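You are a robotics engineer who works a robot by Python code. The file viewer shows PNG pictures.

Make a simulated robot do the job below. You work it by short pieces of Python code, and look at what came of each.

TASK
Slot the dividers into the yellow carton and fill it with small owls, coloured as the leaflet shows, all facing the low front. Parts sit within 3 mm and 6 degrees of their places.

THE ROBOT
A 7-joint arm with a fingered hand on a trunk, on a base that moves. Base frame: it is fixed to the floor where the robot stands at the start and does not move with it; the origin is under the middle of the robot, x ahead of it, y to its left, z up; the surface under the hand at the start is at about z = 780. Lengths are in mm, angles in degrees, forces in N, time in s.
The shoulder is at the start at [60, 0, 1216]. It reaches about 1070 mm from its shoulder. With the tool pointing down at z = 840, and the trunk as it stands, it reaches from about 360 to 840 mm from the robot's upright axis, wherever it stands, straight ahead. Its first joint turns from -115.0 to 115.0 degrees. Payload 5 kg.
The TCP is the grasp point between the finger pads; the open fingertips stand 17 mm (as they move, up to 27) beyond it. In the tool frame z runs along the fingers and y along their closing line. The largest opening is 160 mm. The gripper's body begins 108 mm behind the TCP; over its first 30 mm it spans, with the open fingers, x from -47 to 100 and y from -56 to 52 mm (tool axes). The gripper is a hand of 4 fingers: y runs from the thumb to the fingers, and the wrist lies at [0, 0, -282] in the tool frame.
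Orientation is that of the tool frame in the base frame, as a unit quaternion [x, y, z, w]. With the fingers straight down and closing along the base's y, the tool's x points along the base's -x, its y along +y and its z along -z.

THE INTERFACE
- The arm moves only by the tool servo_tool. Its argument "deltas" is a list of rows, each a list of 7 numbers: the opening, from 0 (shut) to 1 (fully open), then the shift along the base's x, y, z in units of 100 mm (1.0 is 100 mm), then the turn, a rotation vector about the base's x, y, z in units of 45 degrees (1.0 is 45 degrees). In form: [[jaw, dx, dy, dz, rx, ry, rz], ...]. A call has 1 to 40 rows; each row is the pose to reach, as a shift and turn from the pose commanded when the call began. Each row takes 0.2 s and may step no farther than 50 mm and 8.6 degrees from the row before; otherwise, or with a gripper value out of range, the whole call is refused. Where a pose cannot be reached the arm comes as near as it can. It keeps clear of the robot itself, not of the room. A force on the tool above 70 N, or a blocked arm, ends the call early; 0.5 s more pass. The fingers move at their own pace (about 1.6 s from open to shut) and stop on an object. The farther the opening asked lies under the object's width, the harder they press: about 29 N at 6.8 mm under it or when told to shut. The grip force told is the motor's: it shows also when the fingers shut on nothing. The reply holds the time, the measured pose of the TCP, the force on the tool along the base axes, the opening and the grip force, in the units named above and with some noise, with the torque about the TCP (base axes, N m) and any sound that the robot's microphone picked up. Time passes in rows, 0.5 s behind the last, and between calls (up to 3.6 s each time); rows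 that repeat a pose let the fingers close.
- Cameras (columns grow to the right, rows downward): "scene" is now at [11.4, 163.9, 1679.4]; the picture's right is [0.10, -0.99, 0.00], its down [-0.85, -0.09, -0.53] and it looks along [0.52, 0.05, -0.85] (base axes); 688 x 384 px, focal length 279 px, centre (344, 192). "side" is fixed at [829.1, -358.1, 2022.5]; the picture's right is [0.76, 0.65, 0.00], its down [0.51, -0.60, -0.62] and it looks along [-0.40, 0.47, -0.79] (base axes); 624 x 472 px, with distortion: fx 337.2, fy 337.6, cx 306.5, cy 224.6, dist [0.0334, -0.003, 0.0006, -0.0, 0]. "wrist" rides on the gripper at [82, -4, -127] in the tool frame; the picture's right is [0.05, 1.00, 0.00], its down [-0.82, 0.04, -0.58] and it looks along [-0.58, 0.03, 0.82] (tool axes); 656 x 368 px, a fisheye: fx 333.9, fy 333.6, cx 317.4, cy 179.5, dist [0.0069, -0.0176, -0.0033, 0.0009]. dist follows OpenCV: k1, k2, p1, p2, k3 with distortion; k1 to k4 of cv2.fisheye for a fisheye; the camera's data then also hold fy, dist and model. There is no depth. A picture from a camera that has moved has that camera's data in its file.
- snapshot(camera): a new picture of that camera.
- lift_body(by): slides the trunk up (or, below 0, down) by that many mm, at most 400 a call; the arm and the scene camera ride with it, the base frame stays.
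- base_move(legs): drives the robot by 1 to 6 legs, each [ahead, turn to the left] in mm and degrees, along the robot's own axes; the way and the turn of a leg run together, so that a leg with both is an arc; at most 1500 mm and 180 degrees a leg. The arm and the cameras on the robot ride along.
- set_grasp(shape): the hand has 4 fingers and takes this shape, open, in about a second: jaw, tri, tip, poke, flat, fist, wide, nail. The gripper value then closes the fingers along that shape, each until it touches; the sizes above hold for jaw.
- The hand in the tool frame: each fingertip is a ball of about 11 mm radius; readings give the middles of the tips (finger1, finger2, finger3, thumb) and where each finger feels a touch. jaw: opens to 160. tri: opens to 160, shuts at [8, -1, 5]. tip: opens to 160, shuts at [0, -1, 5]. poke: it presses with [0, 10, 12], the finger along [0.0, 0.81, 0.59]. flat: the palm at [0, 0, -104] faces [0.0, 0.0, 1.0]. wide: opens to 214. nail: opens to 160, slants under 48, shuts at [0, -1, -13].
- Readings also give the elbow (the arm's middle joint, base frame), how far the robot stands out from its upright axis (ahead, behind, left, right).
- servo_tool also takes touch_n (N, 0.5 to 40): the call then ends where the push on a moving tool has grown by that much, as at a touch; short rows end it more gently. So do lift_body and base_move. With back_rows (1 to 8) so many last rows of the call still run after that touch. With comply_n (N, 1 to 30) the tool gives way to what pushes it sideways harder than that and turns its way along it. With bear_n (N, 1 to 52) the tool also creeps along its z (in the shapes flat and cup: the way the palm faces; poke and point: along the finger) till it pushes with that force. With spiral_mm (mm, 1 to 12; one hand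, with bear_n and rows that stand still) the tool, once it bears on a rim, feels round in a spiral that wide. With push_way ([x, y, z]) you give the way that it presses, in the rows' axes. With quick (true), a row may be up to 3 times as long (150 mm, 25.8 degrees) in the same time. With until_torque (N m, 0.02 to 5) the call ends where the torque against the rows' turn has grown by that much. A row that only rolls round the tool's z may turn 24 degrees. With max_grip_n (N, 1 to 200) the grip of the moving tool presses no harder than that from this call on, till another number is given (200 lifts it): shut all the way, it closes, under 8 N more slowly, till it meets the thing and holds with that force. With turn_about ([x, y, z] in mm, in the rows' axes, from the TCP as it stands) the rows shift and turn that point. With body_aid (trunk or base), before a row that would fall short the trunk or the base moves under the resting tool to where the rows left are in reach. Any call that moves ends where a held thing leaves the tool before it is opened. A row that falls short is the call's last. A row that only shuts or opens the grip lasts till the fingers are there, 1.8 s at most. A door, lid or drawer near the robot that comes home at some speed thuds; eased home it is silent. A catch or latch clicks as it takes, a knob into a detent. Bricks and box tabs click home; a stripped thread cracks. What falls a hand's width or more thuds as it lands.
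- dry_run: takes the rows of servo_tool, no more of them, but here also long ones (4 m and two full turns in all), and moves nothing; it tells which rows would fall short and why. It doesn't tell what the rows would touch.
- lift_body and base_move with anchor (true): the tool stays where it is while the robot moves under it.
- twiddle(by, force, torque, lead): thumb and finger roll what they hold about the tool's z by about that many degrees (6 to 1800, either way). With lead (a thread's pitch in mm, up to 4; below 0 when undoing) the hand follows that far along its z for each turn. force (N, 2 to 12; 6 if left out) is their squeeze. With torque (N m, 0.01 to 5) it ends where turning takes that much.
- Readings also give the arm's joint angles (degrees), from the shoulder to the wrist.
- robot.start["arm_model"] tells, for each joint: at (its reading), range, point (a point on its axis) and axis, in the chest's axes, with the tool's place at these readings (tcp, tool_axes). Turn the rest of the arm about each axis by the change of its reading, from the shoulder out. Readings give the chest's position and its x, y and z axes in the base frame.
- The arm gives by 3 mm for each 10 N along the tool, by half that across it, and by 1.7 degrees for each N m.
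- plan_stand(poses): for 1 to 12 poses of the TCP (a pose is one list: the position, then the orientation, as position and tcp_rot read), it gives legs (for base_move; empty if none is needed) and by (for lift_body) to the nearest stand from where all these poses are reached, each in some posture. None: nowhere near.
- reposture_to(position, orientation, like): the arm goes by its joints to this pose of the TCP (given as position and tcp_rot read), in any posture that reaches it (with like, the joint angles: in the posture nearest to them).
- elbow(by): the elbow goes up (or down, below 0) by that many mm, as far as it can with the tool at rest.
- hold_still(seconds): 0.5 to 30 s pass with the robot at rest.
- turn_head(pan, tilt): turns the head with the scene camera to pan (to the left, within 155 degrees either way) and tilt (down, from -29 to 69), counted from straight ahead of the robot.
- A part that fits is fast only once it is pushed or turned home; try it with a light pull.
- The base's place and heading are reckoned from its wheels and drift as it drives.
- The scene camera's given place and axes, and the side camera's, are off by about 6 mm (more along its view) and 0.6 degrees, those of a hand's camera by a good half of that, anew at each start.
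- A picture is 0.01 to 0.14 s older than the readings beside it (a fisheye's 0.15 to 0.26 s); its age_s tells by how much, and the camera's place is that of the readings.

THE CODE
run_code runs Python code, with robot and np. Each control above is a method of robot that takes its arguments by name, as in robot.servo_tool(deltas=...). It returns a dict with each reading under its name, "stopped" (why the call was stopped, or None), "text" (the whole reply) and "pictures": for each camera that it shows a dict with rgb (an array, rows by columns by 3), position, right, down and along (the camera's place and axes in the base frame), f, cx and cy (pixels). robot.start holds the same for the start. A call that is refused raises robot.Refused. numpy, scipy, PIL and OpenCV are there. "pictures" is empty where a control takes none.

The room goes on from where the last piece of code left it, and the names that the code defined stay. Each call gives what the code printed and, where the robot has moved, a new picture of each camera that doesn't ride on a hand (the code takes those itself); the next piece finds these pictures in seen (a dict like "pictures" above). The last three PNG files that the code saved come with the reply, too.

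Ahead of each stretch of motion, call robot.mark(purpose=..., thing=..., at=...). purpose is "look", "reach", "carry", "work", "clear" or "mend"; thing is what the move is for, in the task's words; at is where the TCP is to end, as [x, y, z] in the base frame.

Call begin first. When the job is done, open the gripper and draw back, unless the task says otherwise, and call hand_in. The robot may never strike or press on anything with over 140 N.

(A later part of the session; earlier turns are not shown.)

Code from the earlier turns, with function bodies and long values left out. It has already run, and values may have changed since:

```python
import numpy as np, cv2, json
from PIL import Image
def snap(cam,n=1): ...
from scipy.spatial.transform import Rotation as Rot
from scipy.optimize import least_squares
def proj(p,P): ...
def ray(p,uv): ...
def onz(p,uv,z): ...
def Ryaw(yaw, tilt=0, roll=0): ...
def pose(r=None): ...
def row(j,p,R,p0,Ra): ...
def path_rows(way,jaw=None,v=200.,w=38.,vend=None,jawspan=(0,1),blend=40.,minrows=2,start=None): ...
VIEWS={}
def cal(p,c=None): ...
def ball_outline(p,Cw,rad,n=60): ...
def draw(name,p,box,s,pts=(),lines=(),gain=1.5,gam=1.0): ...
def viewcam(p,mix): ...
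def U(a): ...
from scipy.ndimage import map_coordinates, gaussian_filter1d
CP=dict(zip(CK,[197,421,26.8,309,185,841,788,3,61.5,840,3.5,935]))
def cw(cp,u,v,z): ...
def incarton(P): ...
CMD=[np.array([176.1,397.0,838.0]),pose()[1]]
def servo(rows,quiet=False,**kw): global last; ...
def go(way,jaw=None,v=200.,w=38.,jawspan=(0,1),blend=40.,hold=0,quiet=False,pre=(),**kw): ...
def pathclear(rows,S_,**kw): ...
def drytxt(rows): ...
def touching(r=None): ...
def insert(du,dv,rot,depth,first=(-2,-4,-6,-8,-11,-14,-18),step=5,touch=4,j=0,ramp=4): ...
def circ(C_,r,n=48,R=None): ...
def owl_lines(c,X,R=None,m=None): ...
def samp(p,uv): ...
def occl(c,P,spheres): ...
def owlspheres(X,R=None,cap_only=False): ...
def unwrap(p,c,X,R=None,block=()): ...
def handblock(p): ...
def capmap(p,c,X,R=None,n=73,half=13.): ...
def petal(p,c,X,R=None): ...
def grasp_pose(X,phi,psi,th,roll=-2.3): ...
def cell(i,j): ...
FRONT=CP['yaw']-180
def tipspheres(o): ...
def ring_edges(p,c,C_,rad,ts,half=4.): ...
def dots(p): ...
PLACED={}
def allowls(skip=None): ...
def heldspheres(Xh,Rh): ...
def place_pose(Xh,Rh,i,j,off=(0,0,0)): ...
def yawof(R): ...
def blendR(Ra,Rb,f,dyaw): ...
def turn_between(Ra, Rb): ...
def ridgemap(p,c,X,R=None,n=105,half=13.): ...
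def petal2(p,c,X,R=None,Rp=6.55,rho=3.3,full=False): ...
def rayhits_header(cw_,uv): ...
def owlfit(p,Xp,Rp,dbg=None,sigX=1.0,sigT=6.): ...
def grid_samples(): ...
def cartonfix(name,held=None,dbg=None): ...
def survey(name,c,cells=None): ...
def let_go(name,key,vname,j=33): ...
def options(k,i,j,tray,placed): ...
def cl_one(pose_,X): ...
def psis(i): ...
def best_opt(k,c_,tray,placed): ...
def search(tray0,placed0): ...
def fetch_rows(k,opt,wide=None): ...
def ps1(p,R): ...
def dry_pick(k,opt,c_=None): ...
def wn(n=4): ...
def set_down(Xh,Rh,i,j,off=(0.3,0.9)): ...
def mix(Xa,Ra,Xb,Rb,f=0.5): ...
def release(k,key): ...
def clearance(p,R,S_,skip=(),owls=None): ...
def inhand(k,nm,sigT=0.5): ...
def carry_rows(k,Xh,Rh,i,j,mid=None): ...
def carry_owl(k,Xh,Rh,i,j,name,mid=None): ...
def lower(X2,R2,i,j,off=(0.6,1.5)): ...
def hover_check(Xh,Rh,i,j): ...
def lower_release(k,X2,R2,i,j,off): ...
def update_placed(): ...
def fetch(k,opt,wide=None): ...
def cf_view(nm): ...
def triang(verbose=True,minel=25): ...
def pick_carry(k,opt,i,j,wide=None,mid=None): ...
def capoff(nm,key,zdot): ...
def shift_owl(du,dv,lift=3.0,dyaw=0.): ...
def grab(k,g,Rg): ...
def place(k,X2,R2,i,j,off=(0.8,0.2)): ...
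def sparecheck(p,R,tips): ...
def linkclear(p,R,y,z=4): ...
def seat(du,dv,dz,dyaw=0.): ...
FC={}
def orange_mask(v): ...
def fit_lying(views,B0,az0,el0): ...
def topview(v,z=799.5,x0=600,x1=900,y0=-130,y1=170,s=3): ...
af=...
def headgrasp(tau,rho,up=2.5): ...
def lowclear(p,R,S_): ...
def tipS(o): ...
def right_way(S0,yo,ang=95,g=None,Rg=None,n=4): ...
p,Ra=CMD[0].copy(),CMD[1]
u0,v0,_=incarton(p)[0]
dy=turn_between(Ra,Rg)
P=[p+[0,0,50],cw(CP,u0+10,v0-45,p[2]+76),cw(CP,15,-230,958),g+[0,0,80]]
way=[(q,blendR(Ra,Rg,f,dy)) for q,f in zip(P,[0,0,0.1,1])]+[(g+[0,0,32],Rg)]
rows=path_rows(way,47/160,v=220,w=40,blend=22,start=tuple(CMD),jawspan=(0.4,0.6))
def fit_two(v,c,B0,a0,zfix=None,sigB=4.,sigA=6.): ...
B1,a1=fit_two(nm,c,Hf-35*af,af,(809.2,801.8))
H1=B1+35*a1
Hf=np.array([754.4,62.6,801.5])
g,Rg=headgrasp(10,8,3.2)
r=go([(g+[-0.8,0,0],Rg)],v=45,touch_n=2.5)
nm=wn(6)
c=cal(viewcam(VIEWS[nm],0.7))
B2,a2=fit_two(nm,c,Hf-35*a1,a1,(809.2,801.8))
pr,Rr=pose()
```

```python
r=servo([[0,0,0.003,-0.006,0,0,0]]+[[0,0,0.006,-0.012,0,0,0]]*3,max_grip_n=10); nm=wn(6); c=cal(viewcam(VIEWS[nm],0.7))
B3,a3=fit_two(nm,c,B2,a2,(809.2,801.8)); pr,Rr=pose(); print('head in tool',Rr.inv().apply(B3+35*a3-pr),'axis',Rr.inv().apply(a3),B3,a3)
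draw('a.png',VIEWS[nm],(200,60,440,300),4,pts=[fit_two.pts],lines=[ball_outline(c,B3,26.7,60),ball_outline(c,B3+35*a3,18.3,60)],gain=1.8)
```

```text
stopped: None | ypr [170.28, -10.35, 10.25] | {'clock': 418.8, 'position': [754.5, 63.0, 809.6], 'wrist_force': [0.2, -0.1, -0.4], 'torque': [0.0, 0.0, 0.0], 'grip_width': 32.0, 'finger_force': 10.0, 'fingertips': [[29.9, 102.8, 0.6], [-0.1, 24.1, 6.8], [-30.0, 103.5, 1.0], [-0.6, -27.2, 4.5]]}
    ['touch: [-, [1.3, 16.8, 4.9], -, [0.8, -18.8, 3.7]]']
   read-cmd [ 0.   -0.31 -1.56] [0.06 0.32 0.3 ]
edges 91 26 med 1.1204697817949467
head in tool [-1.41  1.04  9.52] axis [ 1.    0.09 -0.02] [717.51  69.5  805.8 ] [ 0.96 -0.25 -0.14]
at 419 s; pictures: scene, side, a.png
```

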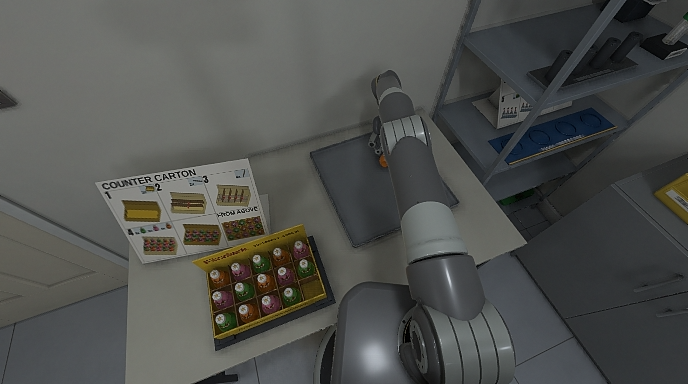

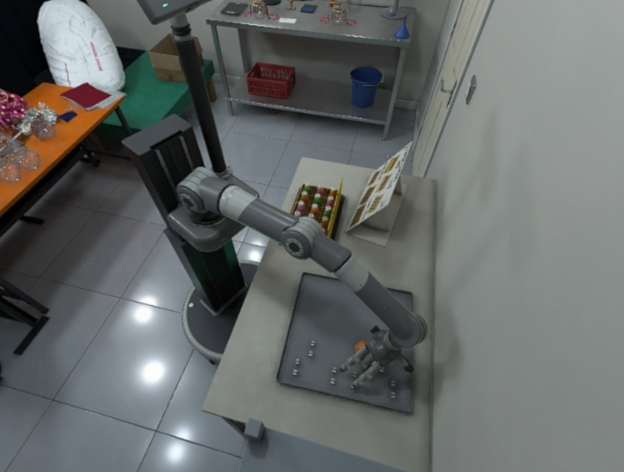

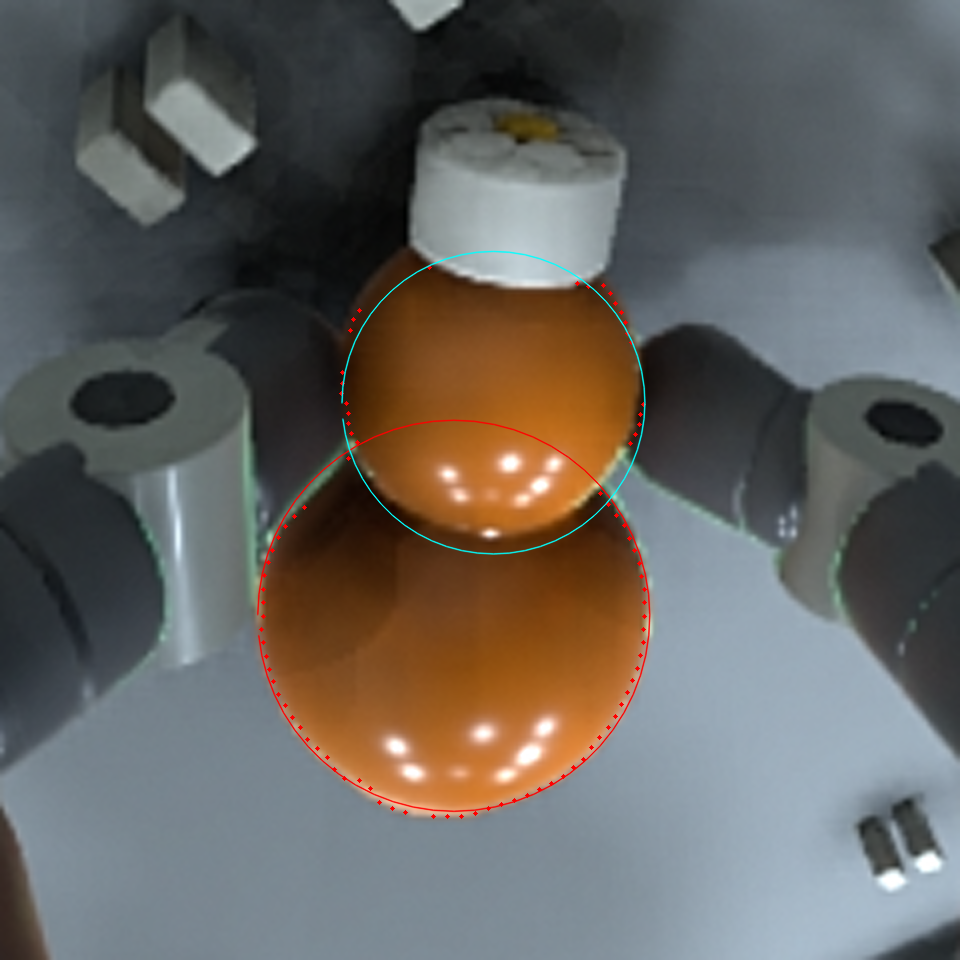

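```python
azo=-14.5; aw=np.r_[np.cos(np.radians(12))*U(azo)[:2],-np.sin(np.radians(12))]; aT=Rr.inv().apply(aw); HT=np.array([-0.5,0.8,8.5])
lat=np.cross(aw,[0,0,1.]); lat/=np.linalg.norm(lat)
p,Ra=CMD[0].copy(),CMD[1]; P0=p+Ra.apply(HT); S0=np.array([722,142,784+61.+20]); way=[(p+[0,0,14],Ra)]
ANG,YO=93,19
for f in np.arange(1,7)/6:
    R=Rot.from_euler('z',YO*f,degrees=True)*Rot.from_rotvec(ANG*f*lat,degrees=True)*Ra
    P=P0+(S0-P0)*f; P[2]=P0[2]+14+(S0[2]+6-P0[2]-14)*min(1,1.5*f)-(6 if f>0.99 else 0); way.append((P-R.apply(HT),R))
rows=path_rows(way,0,v=90,w=32,blend=12,start=tuple(CMD))
Sh=np.array([np.r_[HT,18.3],np.r_[HT-35*aT,26.7],np.r_[HT+24*aT,13]])
for n,rw in enumerate(rows):
    q=p+100*np.array(rw[1:4]); R=Rot.from_rotvec(45*np.array(rw[4:7]),degrees=True)*Ra; print(n,lowclear(q,R,tipS(33)),lowclear(q,R,Sh),end=' | ')
Re_=way[-1][1]; print('\nowl axis',Re_.apply(aT),'tool z',Re_.apply([0,0,1.]),'tool y',Re_.apply([0,1.,0]))
d=drytxt(rows+[row(0,way[-1][0]-[0,0,24],Re_,p,Ra)]); print(d); assert d.startswith('every')
S_=tipS(33); Pw=way[-1][0]-[0,0,20]+Re_.apply(S_[:,:3]); i=np.argsort(Pw[:,2]-S_[:,3])[:4]; print(S_[i],(Pw[:,2]-S_[:,3])[i])
```

```text
0 (9.0, 10.2) (3.4, 12.9) | 1 (16.3, 15.2) (10.3, 14.5) | 2 (23.5, 20.3) (15.6, 19.0) | 3 (28.7, 26.1) (17.2, 22.9) | 4 (33.8, 32.3) (18.8, 27.1) | 5 (39.0, 38.9) (20.4, 33.0) | 6 (44.2, 45.8) (22.1, 40.1) | 7 (49.4, 52.8) (23.9, 45.2) | 8 (54.6, 60.0) (25.8, 50.7) | 9 (59.9, 66.7) (28.0, 56.5) | 10 (65.1, 69.6) (30.4, 59.1) | 11 (70.3, 72.7) (33.0, 60.7) | 12 (70.6, 73.4) (33.0, 61.1) | 13 (67.3, 72.5) (30.9, 60.6) | 14 (63.8, 71.6) (28.8, 60.3) | 15 (50.4, 70.0) (25.4, 59.6) | 16 (35.2, 67.8) (22.7, 59.5) | 17 (26.2, 66.8) (21.2, 59.6) | 18 (23.2, 66.5) (20.7, 59.6) | 
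owl axis [0.15 0.01 0.99] tool z [ 0.99 -0.11 -0.11] tool y [-0.1  -0.99  0.1 ]
every row is in reach
[[ -60.    0. -135.   15.]
 [ -30.  -36. -125.   21.]
 [ -30.  -36. -150.   21.]
 [ -30.    0. -125.   21.]] [786.24 805.32 807.96 808.86]
at 419 s; pictures: scene, side
```

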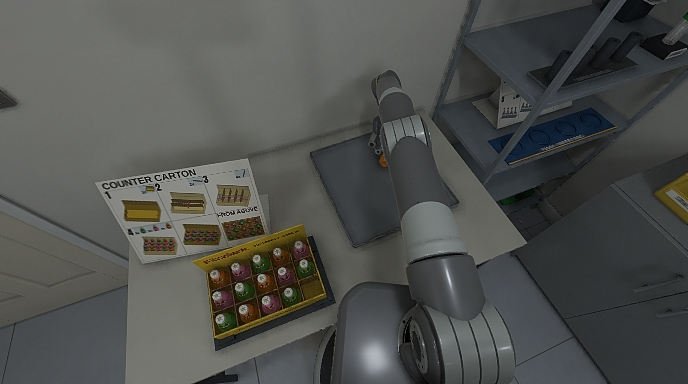

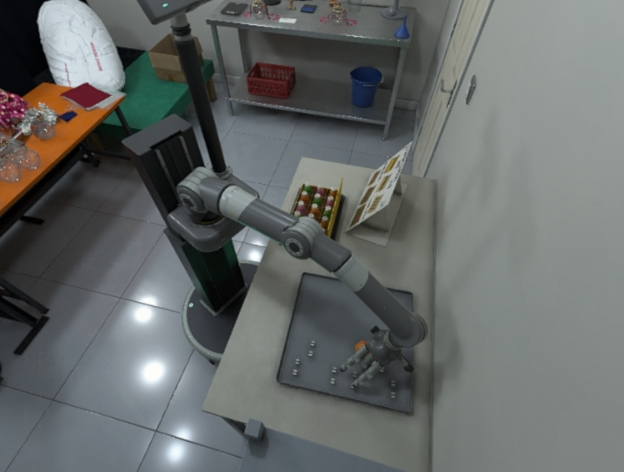

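```python
robot.mark(purpose='mend',thing='fallen orange owl',at=list(way[-1][0]-[0,0,20]))
r=servo(rows+[rows[-1]]*2); nm=wn(6); c=cal(viewcam(VIEWS[nm],0.7)); pr,Rr=pose(); print([l for l in r['text'].split('\n') if l.startswith(('joint','elbow','mean','sound'))])
a0=Rr.apply(aT); H0=pr+Rr.apply(HT)
draw('a.png',VIEWS[nm],(0,0,656,368),2,lines=[ball_outline(c,H0-35*a0,26.7,60),ball_outline(c,H0,18.3,60),proj(c,[H0,H0+31.5*a0])],gain=1.5)
s=snap('side',4); Image.fromarray(np.asarray(s['rgb']).astype(np.uint8)[230:420,240:460]).resize((1100,950),Image.BICUBIC).save('b.png')
```

```text
stopped: None | ypr [-145.2, 81.56, 41.14] | {'clock': 423.8, 'position': [713.4, 142.9, 865.6], 'wrist_force': [-0.3, -0.1, -0.4], 'torque': [-0.01, -0.05, 0.01], 'grip_width': 32.0, 'finger_force': 10.4, 'fingertips': [[30.5, 94.2, 3.5], [-0.1, 24.1, 6.8], [-30.0, 94.4, 4.2], [-0.6, -27.2, 4.5]]}
    ['touch: [-, [0.4, 17.3, 5.1], -, [-1.2, -17.6, 3.3]]']
   read-cmd [-0.34 -0.9  -0.72] [ 0.14  0.25 -0.11]
['mean force: [-0.11, 0.16, -0.28]', 'joint angles: [-65.2, 87.7, -38.9, 107.9, 70.5, -65.3, 135.1]', 'elbow: [244.0, 343.0, 1204.2]', "joints allow a turn about the tool's z of: [40.0, -100.0]"]
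at 424 s; pictures: scene, side, a.png, b.png
```

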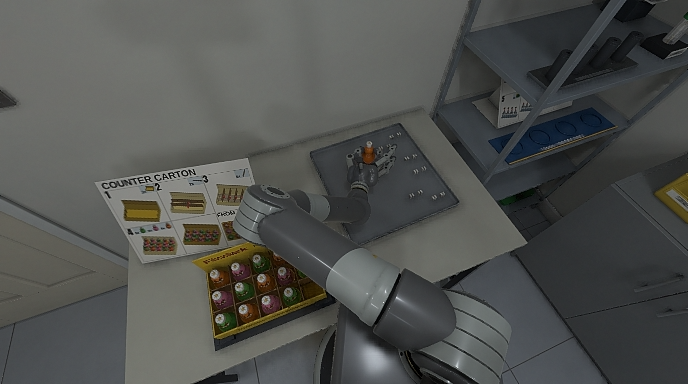

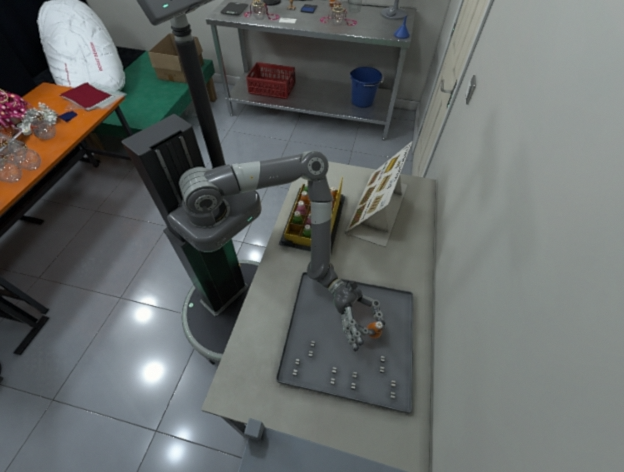

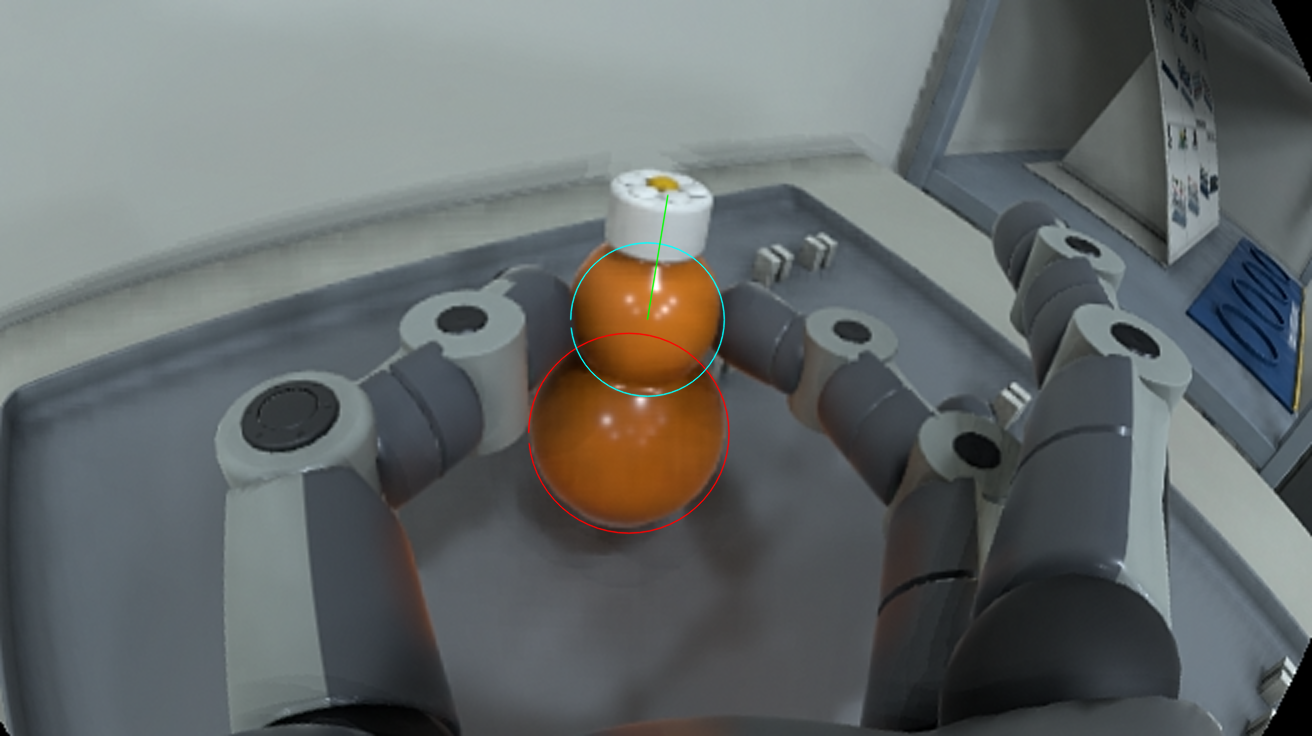

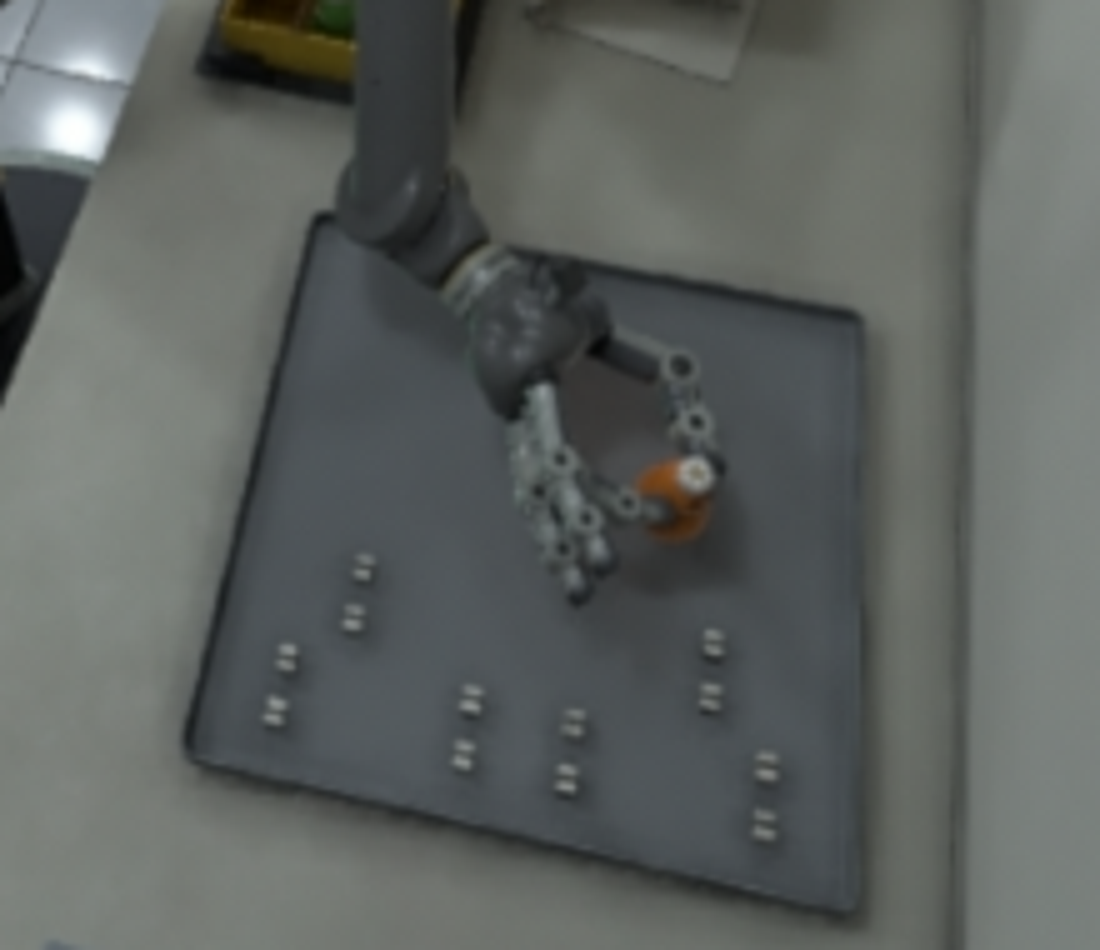

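```python
def fit_dot(v,c,H0,a0,sigH=(2,2,2),sigA=8.):
    om=orange_mask(v); e1=np.cross(a0,[0.3,0.8,0.1]); e1/=np.linalg.norm(e1); e2=np.cross(a0,e1); x=np.r_[H0,0,0]
    d=dots(VIEWS[v]); e=np.linalg.norm(d[:,:2]-proj(c,H0+31.5*a0)[0],axis=1); uv=d[e.argmin(),:2]; print('dot',uv,e.min())
    def ax(x): a=a0+np.radians(x[3])*e1+np.radians(x[4])*e2; return a/np.linalg.norm(a)
    x=least_squares(lambda x:np.r_[(proj(c,x[:3]+31.5*ax(x))[0]-uv)/0.5,(x[:3]-H0)/sigH,x[3:]/2],x).x
    for half in(6.,4.,2.5):
        obs=[];pts=[]
        for off,rad in((-35,26.7),(0,18.3)):
            C_=x[:3]+off*ax(x); e=ring_edges(VIEWS[v],c,C_,rad,range(0,360,4),half)
            if not len(e): continue
            cen=proj(c,C_)[0]; nv=(e-cen)/np.linalg.norm(e-cen,axis=1)[:,None]
            i_=map_coordinates(om,[(e-3*nv)[:,1],(e-3*nv)[:,0]],order=1); o_=map_coordinates(om,[(e+2.5*nv)[:,1],(e+2.5*nv)[:,0]],order=1); ok=(i_>0.25)&(o_<0.12)
            pts+=list(e[ok])
            for q in ray(c,e[ok]) if ok.any() else []: obs.append((q,off,rad))
        Q=np.array([o[0] for o in obs]); F_=np.array([o[1] for o in obs]); RD=np.array([o[2] for o in obs])
        def f(x):
            C_=x[:3]+F_[:,None]*ax(x)-c['position']; L=np.linalg.norm(C_,axis=1)
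            return np.r_[((np.arccos((Q*C_).sum(1)/L)-np.arcsin(RD/L))*334-x[5])/1.5,(proj(c,x[:3]+31.5*ax(x))[0]-uv)/0.5,(x[:3]-H0)/sigH,x[3:5]/sigA,x[5]/0.7]
        s=least_squares(f,np.r_[x[:5],0],loss='soft_l1'); x=s.x
    fit_two.pts=np.array(pts); print('edges',len(obs),'bias',x[5],'med',np.median(abs(s.fun[:len(obs)]))*1.5); return x[:3],ax(x)
H4,a4=fit_dot(nm,c,H0,a0); print('head',H4,'tool',Rr.inv().apply(H4-pr),'axis',a4,'lean',np.degrees(np.arccos(a4[2])))
draw('a.png',VIEWS[nm],(240,60,400,280),4,pts=[fit_two.pts],lines=[ball_outline(c,H4-35*a4,26.7,60),ball_outline(c,H4,18.3,60),proj(c,[H4,H4+31.5*a4])],gain=1.5)
print(H4[2]-59.5*a4[2]-15.5*np.hypot(*a4[:2]))
```

```text
dot [331.18  91.42] 6.020745810719412
edges 92 bias -1.0576242810601053 med 0.31854183735124453
head [724.04 141.39 865.5 ] tool [ 1.06  0.37 10.69] axis [0.17 0.02 0.99] lean 9.886026806948918
804.225941621051
at 424 s; pictures: a.png
```

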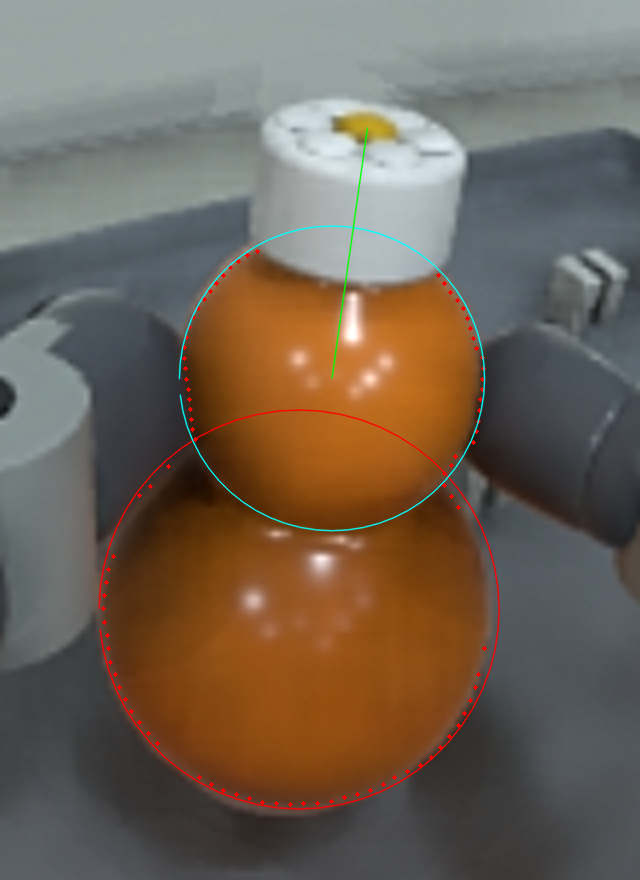

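```python
hs=[3,7,11,14,16,17.5,19,20,21,22,23]
rows=[[0,0,0,-h/100,0,0,0] for h in hs]; assert drytxt(rows).startswith('every')
r=servo(rows,touch_n=1.5,max_grip_n=5); print([l for l in r['text'].split('\n') if l.startswith(('joint','elbow','mean','sound'))])
nm=wn(6); c=cal(viewcam(VIEWS[nm],0.7)); pr2,Rr2=pose(); H5,a5=fit_dot(nm,c,pr2+Rr2.apply(Rr.inv().apply(H4-pr)),a4)
print('head',H5,'axis',a5,'lean',np.degrees(np.arccos(a5[2])),'foot',H5[2]-59.5*a5[2]-15.5*np.hypot(*a5[:2]))
draw('a.png',VIEWS[nm],(0,0,656,368),2,lines=[ball_outline(c,H5-35*a5,26.7,60),ball_outline(c,H5,18.3,60)],gain=1.5)
```

```text
stopped: stopped in row 11: the force on the tool changed by as much as was asked; the commanded pose now lies on the row's line, as far along as the tool got | ypr [-145.2, 81.56, 41.14] | {'clock': 426.6, 'position': [715.5, 143.5, 844.1], 'wrist_force': [-1.4, 0.5, 1.6], 'torque': [-0.01, 0.03, -0.04], 'grip_width': 31.9, 'finger_force': 5.1, 'fingertips': [[29.4, 101.1, 1.5], [0.0, 25.5, 6.2], [-29.5, 100.6, 2.0], [-0.6, -27.2, 4.5]]}
    ['touch: [-, [1.4, 17.3, 5.9], -, [0.3, -18.2, 4.2]]']
   read-cmd [ 1.76 -0.3   0.01] [ 0.14  0.25 -0.11]
['joint angles: [-64.5, 90.3, -38.0, 105.1, 72.3, -65.7, 134.5]', 'elbow: [251.1, 337.3, 1184.9]', "joints allow a turn about the tool's z of: [40.0, -100.0]"]
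dot [331.89  90.91] 1.3156745956728182
edges 92 bias -0.7961513158246115 med 0.5220173536717791
head [726.57 141.64 844.1 ] axis [0.18 0.   0.98] lean 10.18071050006099 foot 782.7990191937764
at 427 s; pictures: scene, side, a.png
```

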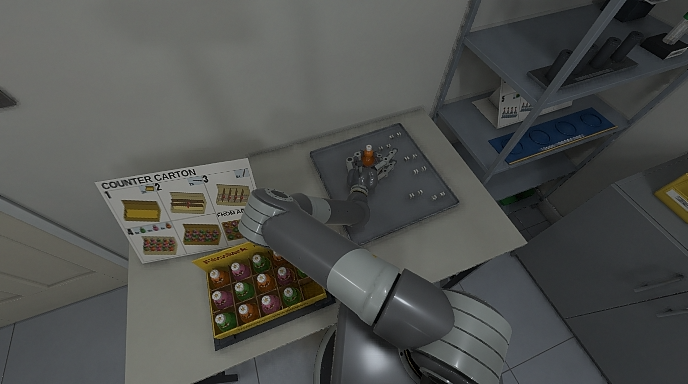

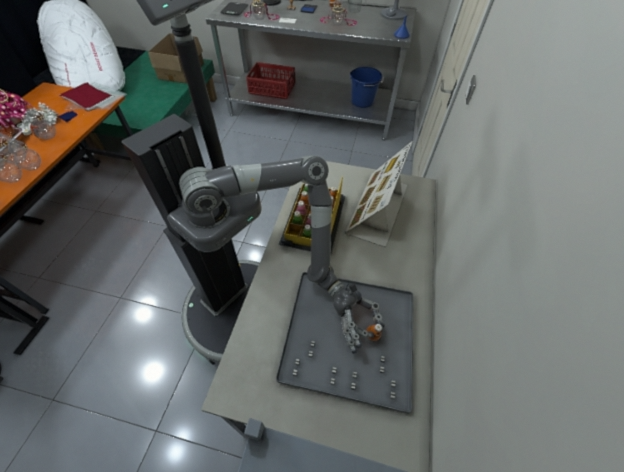

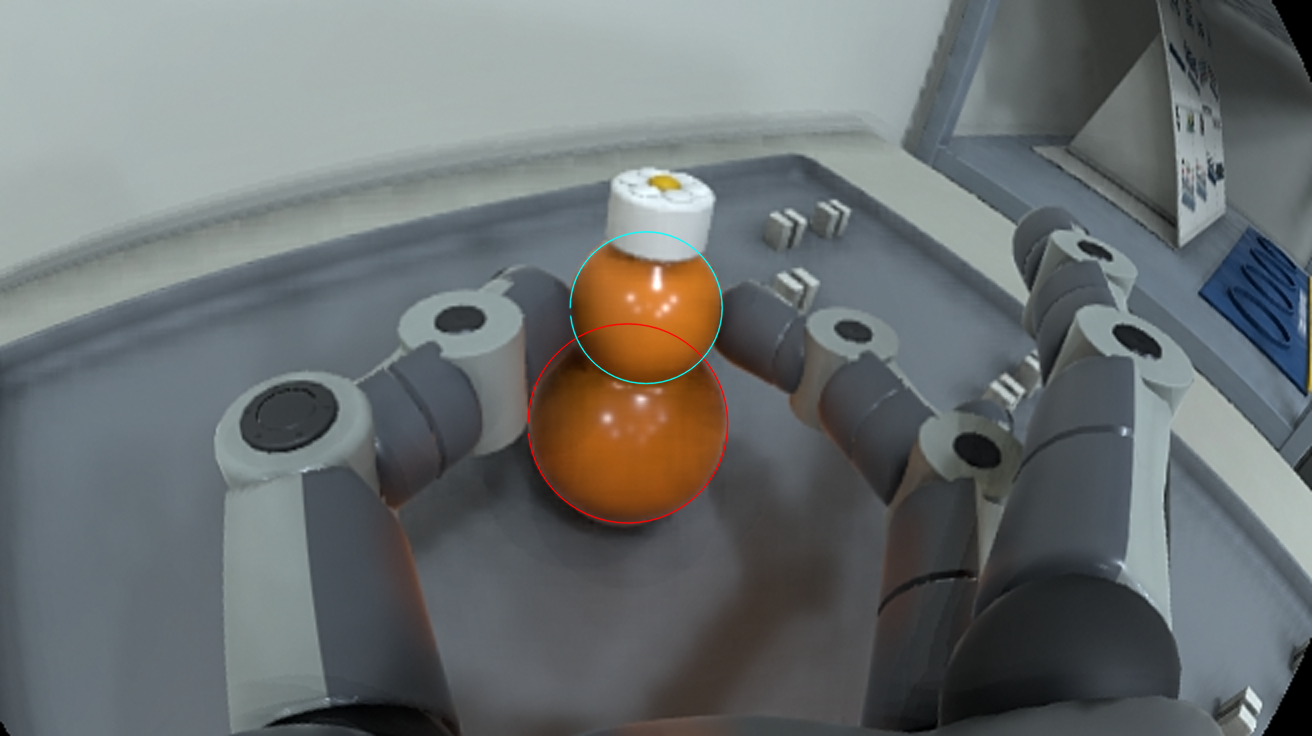

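```python
rows=[[0,-x_/100,0,-z_/100,0,0,0] for x_,z_ in[(1.5,0.1),(3.5,0.4),(5.5,0.7),(7.5,1.1),(9,1.4)]]; assert drytxt(rows).startswith('every')
r=servo(rows,touch_n=4,max_grip_n=3)
nm=wn(6); c=cal(viewcam(VIEWS[nm],0.7)); pr3,Rr3=pose(); d=dots(VIEWS[nm]); print(d[:,:2])
a_try=np.array([0.1,0,0.995])
H6,a6=fit_dot(nm,c,pr3+Rr3.apply(Rr2.inv().apply(H5-pr2)),a_try)
print('head',H6,'axis',a6,'lean',np.degrees(np.arccos(a6[2])),'foot',H6[2]-59.5*a6[2]-15.5*np.hypot(*a6[:2]))
draw('a.png',VIEWS[nm],(0,0,656,368),2,lines=[ball_outline(c,H6-35*a6,26.7,60),ball_outline(c,H6,18.3,60)],gain=1.5)
```

```text
stopped: None | ypr [-144.94, 81.63, 41.56] | {'clock': 428.1, 'position': [704.8, 144.3, 843.2], 'wrist_force': [0.4, 0.2, 1.9], 'torque': [-0.01, 0.01, 0.01], 'grip_width': 32.8, 'finger_force': 2.5, 'fingertips': [[30.5, 109.4, -3.2], [0.0, 25.5, 6.2], [-30.5, 108.8, -3.7], [0.4, -28.3, 2.7]]}
    ['touch: [-, [0.9, 18.5, 6.6], -, [-0.2, -18.2, 3.8]]']
   read-cmd [0.06 0.5  0.51] [ 0.13  0.16 -0.26]
[[332.05  93.36]]
dot [332.05  93.36] 1.3585265622498532
edges 99 bias -0.5237609776404346 med 0.698867634543284
head [716.57 142.33 843.17] axis [0.09 0.01 1.  ] lean 5.0445277596200855 foot 782.5414274401829
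at 428 s; pictures: scene, side, a.png
```

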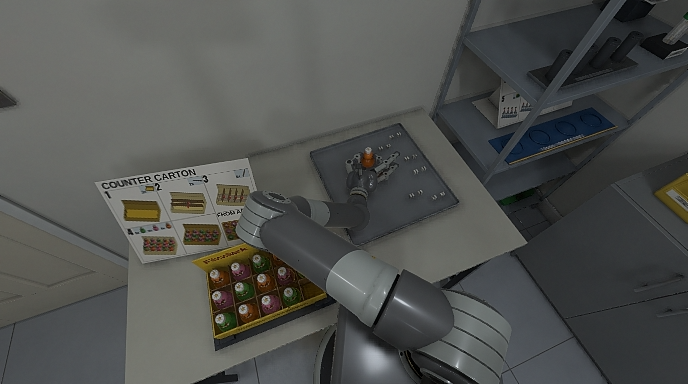

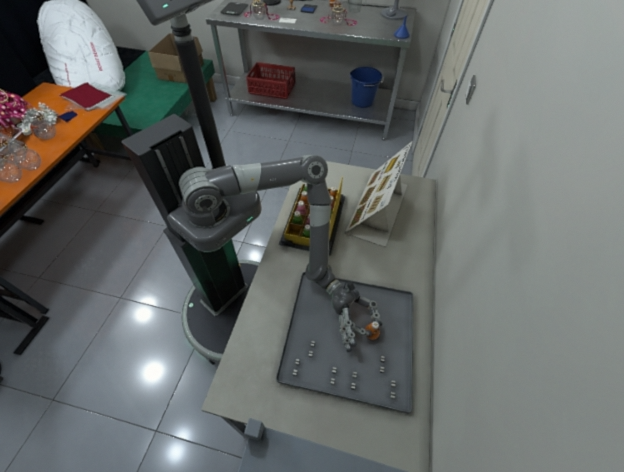

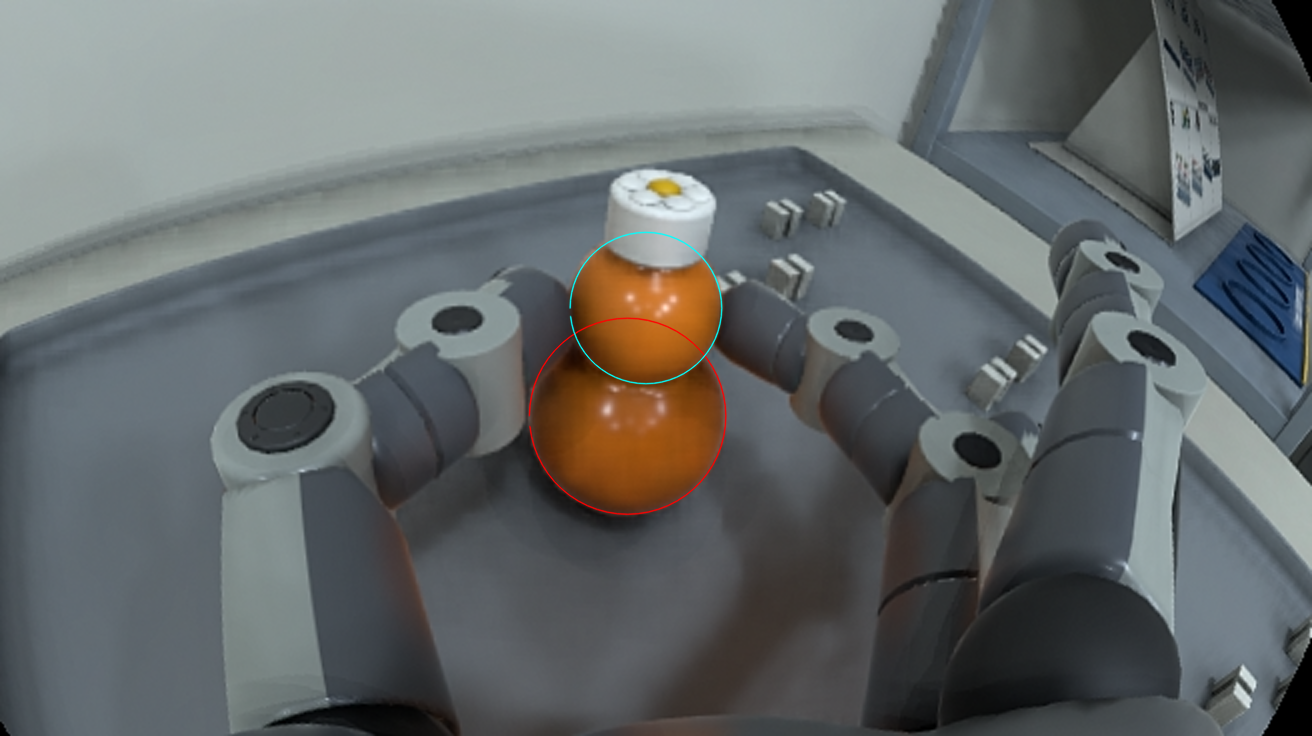

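```python
r=servo([[52/160,0,0,0,0,0,0]]*3); print(r.get('touch'))
nm=wn(8); c=cal(viewcam(VIEWS[nm],0.7)); H7,a7=fit_dot(nm,c,H6+[-3,0,-1],np.array([0,0,1.]),sigH=(4,4,1),sigA=1.)
print('head',H7,'axis',a7); Xo=np.r_[H7[:2],875.]
d=dots(VIEWS[nm]); print('dot on 875',onz(c,d[np.linalg.norm(d[:,:2]-proj(c,Xo)[0],axis=1).argmin(),:2],875.))
print('petals',petal2(VIEWS[nm],c,H7+[0,0,31.5],Rot.identity(),6.3,3.2))
draw('a.png',VIEWS[nm],(240,60,400,280),4,lines=[ball_outline(c,H7-35*a7,26.7,60),ball_outline(c,H7,18.3,60)],gain=1.5)
s=snap('side',12); uv=proj(s,H7)[0]; x0,y0=int(uv[0])-20,int(uv[1])-20
Image.fromarray(np.clip(np.asarray(s['rgb'],float)[y0:y0+40,x0:x0+40]*1.8,0,255).astype(np.uint8)).resize((800,800),Image.BICUBIC).save('b.png')
```

```text
stopped: None | ypr [-145.28, 81.56, 41.22] | {'clock': 429.8, 'position': [705.3, 144.2, 843.2], 'wrist_force': [-0.5, -0.3, 0.6], 'torque': [0.0, 0.01, 0.01], 'grip_width': 51.6, 'finger_force': 0.1, 'fingertips': [[30.3, 124.5, -14.4], [-0.5, 36.9, 7.2], [-29.8, 119.5, -11.1], [0.1, -37.6, 3.8]]}
   read-cmd [0.56 0.4  0.51] [ 0.13  0.25 -0.27]
None
dot [336.59  96.84] 4.198488407928764
edges 106 bias -0.39950815452717015 med 0.48401317366706936
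head [714.44 141.89 843.12] axis [ 0.03 -0.01  1.  ]
dot on 875 [[714.86 141.88 875.  ]]
petals (-23.213933122089184, -0.026094048899345967)
at 430 s; pictures: scene, side, a.png, b.png
```

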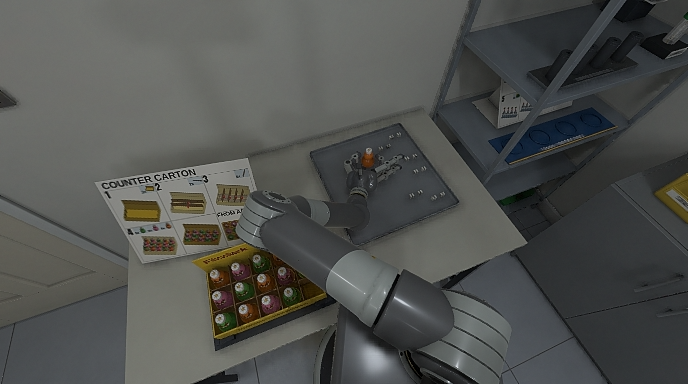

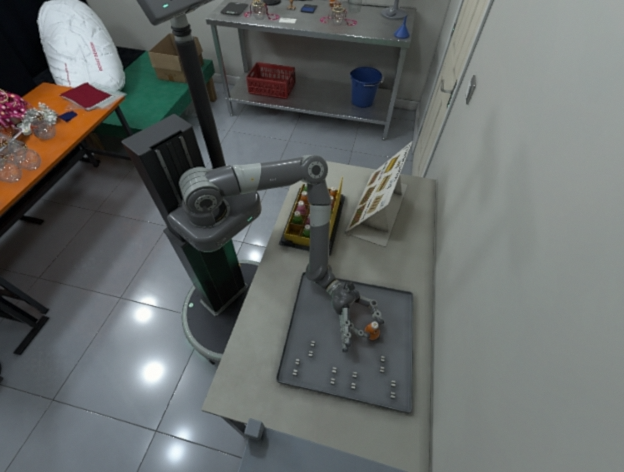

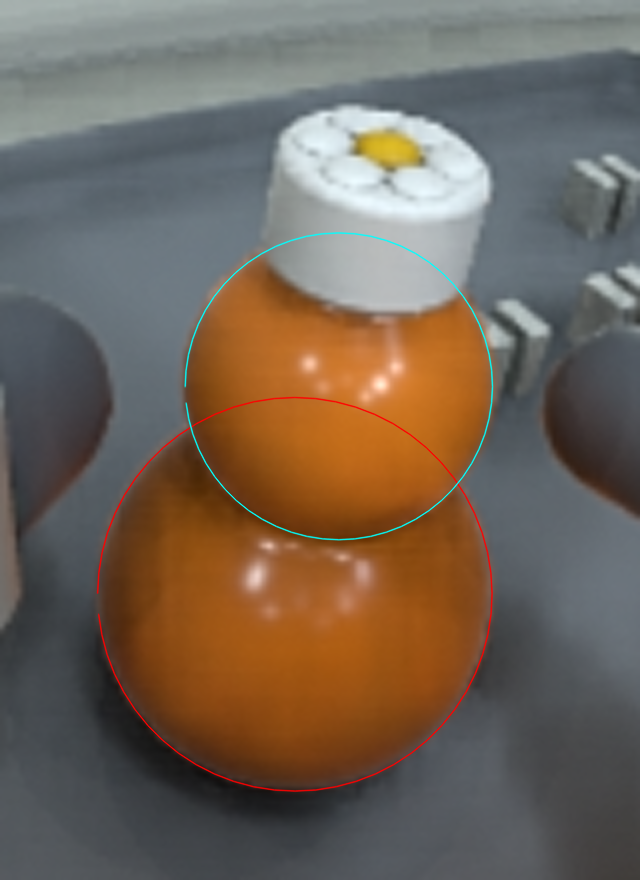

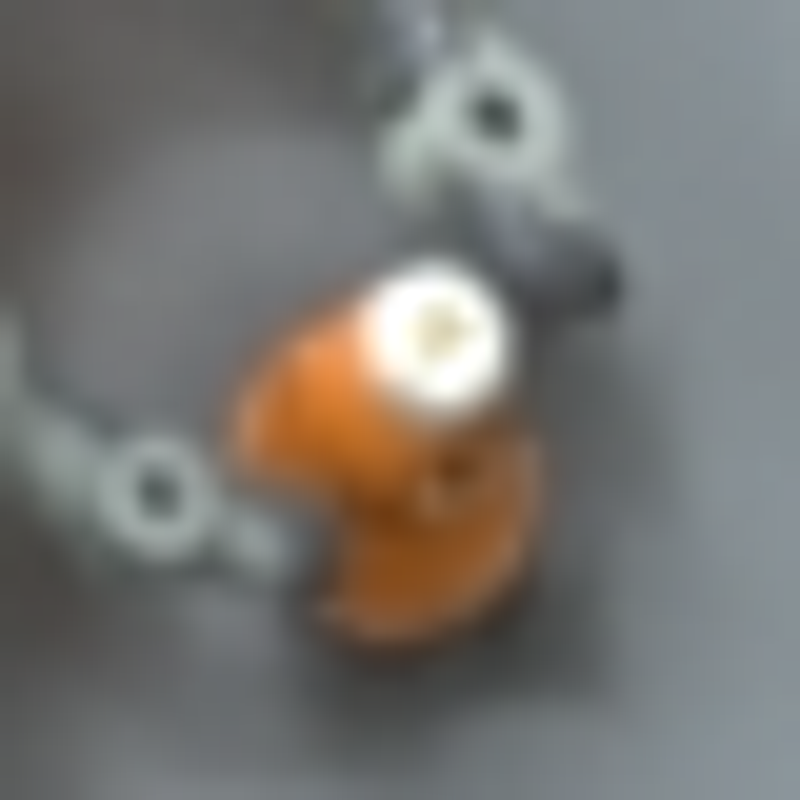

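```python
Xo=np.array([714.8,141.9,875.])
xs,ys=np.meshgrid(np.arange(-14,14,0.05),np.arange(14,-14,-0.05)); ims=[]
for zz in(-1.0,):
    P=np.c_[Xo[0]+xs.ravel(),Xo[1]+ys.ravel(),np.full(xs.size,875+zz)]; uv=proj(c,P); a=np.asarray(VIEWS[nm]['rgb'],float)
    im=np.stack([map_coordinates(a[...,ch],[uv[:,1],uv[:,0]],order=3) for ch in range(3)],-1).reshape(*xs.shape,3); lo,hi=np.percentile(im[140:420,140:420,0],[1,99.5]); ims.append(np.clip((im-lo+10)/(hi-lo+10)*255,0,255).astype(np.uint8))
Image.fromarray(ims[0]).save('a.png')
p,Ra=CMD[0].copy(),CMD[1]
def regrasp_way(phi,psi,tilt_first=0.55):
    g2,Rg2=grasp_pose(Xo,phi,psi,0); zt=Ra.apply([0,0,1.])
    way=[(p+[0,0,30]-12*zt,Ra)]
    # straighten the hand about its pinch axis while turning about the vertical
    yaw0=np.degrees(np.arctan2(-zt[1],-zt[0]))%360-360; Rv=Ryaw(yaw0,0,-2.3); dy=(phi-psi)-yaw0; rv=(Rv.inv()*Ra).as_rotvec()
    for f in np.arange(1,9)/8:
        R=Rot.from_euler('z',dy*max(0,(f-0.2)/0.8),degrees=True)*Rv*Rot.from_rotvec(rv*max(0,1-f/tilt_first))
        q=g2+[0,0,45]; q=way[0][0]+(q-way[0][0])*min(1,f*3); way.append((q,R))
    way.append((g2+[0,0,26],Rg2)); return way,g2,Rg2,dy
for tf in(0.5,0.7,1.0):
    way,g2,Rg2,dy=regrasp_way(-10,25,tf); rows=path_rows(way,34/160,v=120,w=40,blend=14,start=tuple(CMD),jawspan=(0.4,0.6))
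    print(tf,len(rows),round(dy),pathclear(rows,tipspheres(50),owls={'o':Xo}),robot.dry_run(deltas=[[float(x) for x in r_] for r_ in rows[:40]])['text'].split('fingertips')[0][:300])
```

```text
0.5 31 152 {'header': (103.4, 3.0), 'walls': (111.4, 0.7), 'leaflet': (179.9, 3.3), 'owl': (3.8, 0.0), 'room': (67.0, 23.7)} every row is in reach

0.7 29 152 {'header': (103.5, 3.0), 'walls': (111.4, 0.7), 'leaflet': (180.0, 3.0), 'owl': (3.8, 0.0), 'room': (67.0, 21.7)} would fall short: row 14, 15, 16, 17, 18, 19, 20, 21, 22 (row 14: joint 7 at its end (1 is at the shoulder); short by 0.0 mm and 9.0 degrees; another posture of the arm reaches the last pose; with body_aid the robot looks for a place from which the rows are in reach)

1.0 28 152 {'header': (103.7, 3.0), 'walls': (111.4, 0.7), 'leaflet': (180.2, 3.0), 'owl': (3.8, 0.0), 'room': (66.8, 24.0)} every row is in reach
at 430 s; pictures: scene, side, a.png
```

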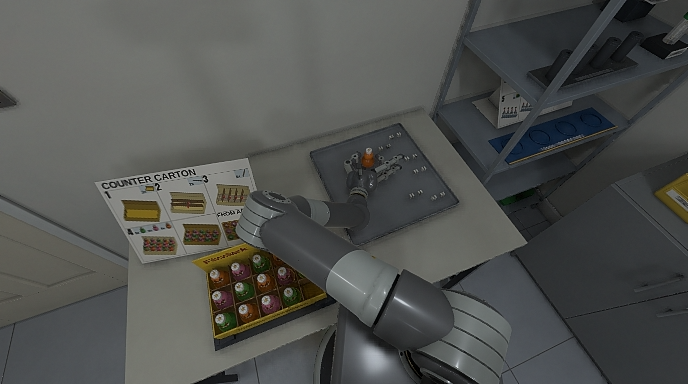

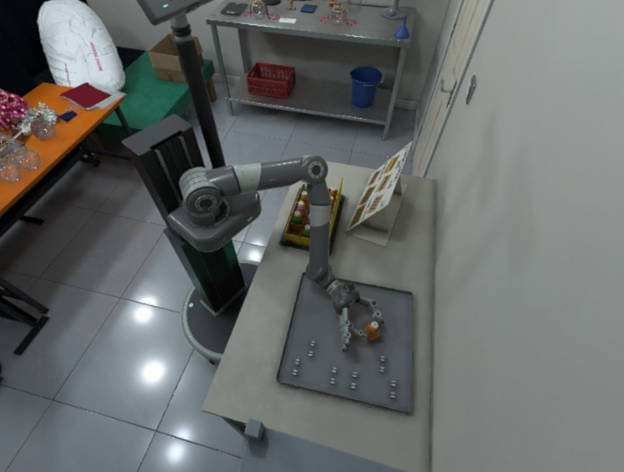

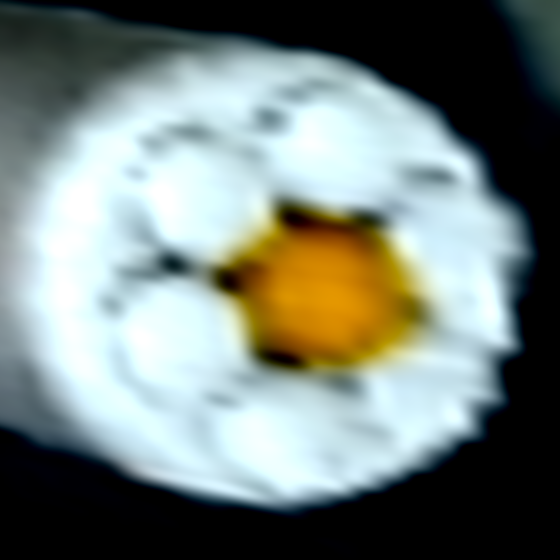

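```python
way,g2,Rg2,dy=regrasp_way(-9,25,0.5); half=way[:5]
rows=path_rows(half,34/160,v=120,w=42,blend=14,start=tuple(CMD),jawspan=(0.65,0.9))
print(len(rows),[round(clearance(p+100*np.array(rw[1:4]),Rot.from_rotvec(45*np.array(rw[4:7]),degrees=True)*Ra,tipspheres(rw[0]*160),owls={'o':Xo})['owl']) for rw in rows])
pc,Rc=grasp_pose(cell(2,4),FRONT,25,0); d2=turn_between(Rg2,Rc)
more=[row(0.2,q,R,p,Ra) for q,R in way[5:]+[(g2,Rg2),(g2+[0,0,110],Rg2),(cw(CP,15,-230,1000),blendR(Rg2,Rc,0.8,d2)),(pc+[0,0,70],Rc),(pc,Rc)]]
t=robot.dry_run(deltas=[[float(x) for x in r_] for r_ in rows+more])['text']; print(t[:300])
assert drytxt(rows).startswith('every')
robot.mark(purpose='reach',thing='orange owl',at=list(g2))
r=servo(rows+[rows[-1]]); print([l for l in r['text'].split('\n') if l.startswith(('joint','elbow','mean','sound'))])
nm=wn(6); c=cal(viewcam(VIEWS[nm],0.7)); d=dots(VIEWS[nm]); Xv=onz(c,d[np.linalg.norm(d[:,:2]-proj(c,Xo)[0],axis=1).argmin(),:2],875.)[0]; print(Xv)
print('petals',petal2(VIEWS[nm],c,Xv,Rot.from_euler('z',-9,degrees=True),6.3,3.2))
draw('a.png',VIEWS[nm],(220,20,420,220),5,lines=[proj(c,[Xv,Xv+14*U(-9)]),proj(c,[Xv+[0,0,-31.5]+18.3*np.r_[np.cos(e_)*U(-9)[:2],np.sin(e_)] for e_ in np.radians(np.arange(-10,50,5))])],gain=1.5)
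```

```text
17 [5, 10, 15, 16, 17, 20, 23, 27, 29, 30, 33, 33, 32, 31, 30, 30, 30]
every row is in reach
fingertips at the last pose, as now bent (base frame): [[232.0, 160.0, 902.0], [200.0, 245.0, 877.0], [172.0, 162.0, 898.0], [197.0, 320.0, 877.0]]
stopped: None | ypr [-129.08, -0.16, 2.46] | {'clock': 434.1, 'position': [716.0, 141.8, 917.6], 'wrist_force': [0.5, -1.0, -0.3], 'torque': [-0.01, 0.0, -0.03], 'grip_width': 34.4, 'finger_force': 0.1, 'fingertips': [[29.1, 120.6, -10.5], [0.7, 27.0, 5.8], [-30.1, 121.7, -12.9], [0.0, -30.2, 4.0]]}
   read-cmd [ 0.86 -0.6   0.07] [-0.22 -0.03  0.27]
['joint angles: [1.2, 55.5, 23.3, 75.9, -43.3, 61.6, 51.6]', 'elbow: [400.2, 9.6, 1404.4]', "joints allow a turn about the tool's z of: [190.0, -230.0]"]
[712.02 142.48 875.  ]
petals (-1.6058521315607095, 0.10077095133464653)
at 434 s; pictures: scene, side, a.png
```

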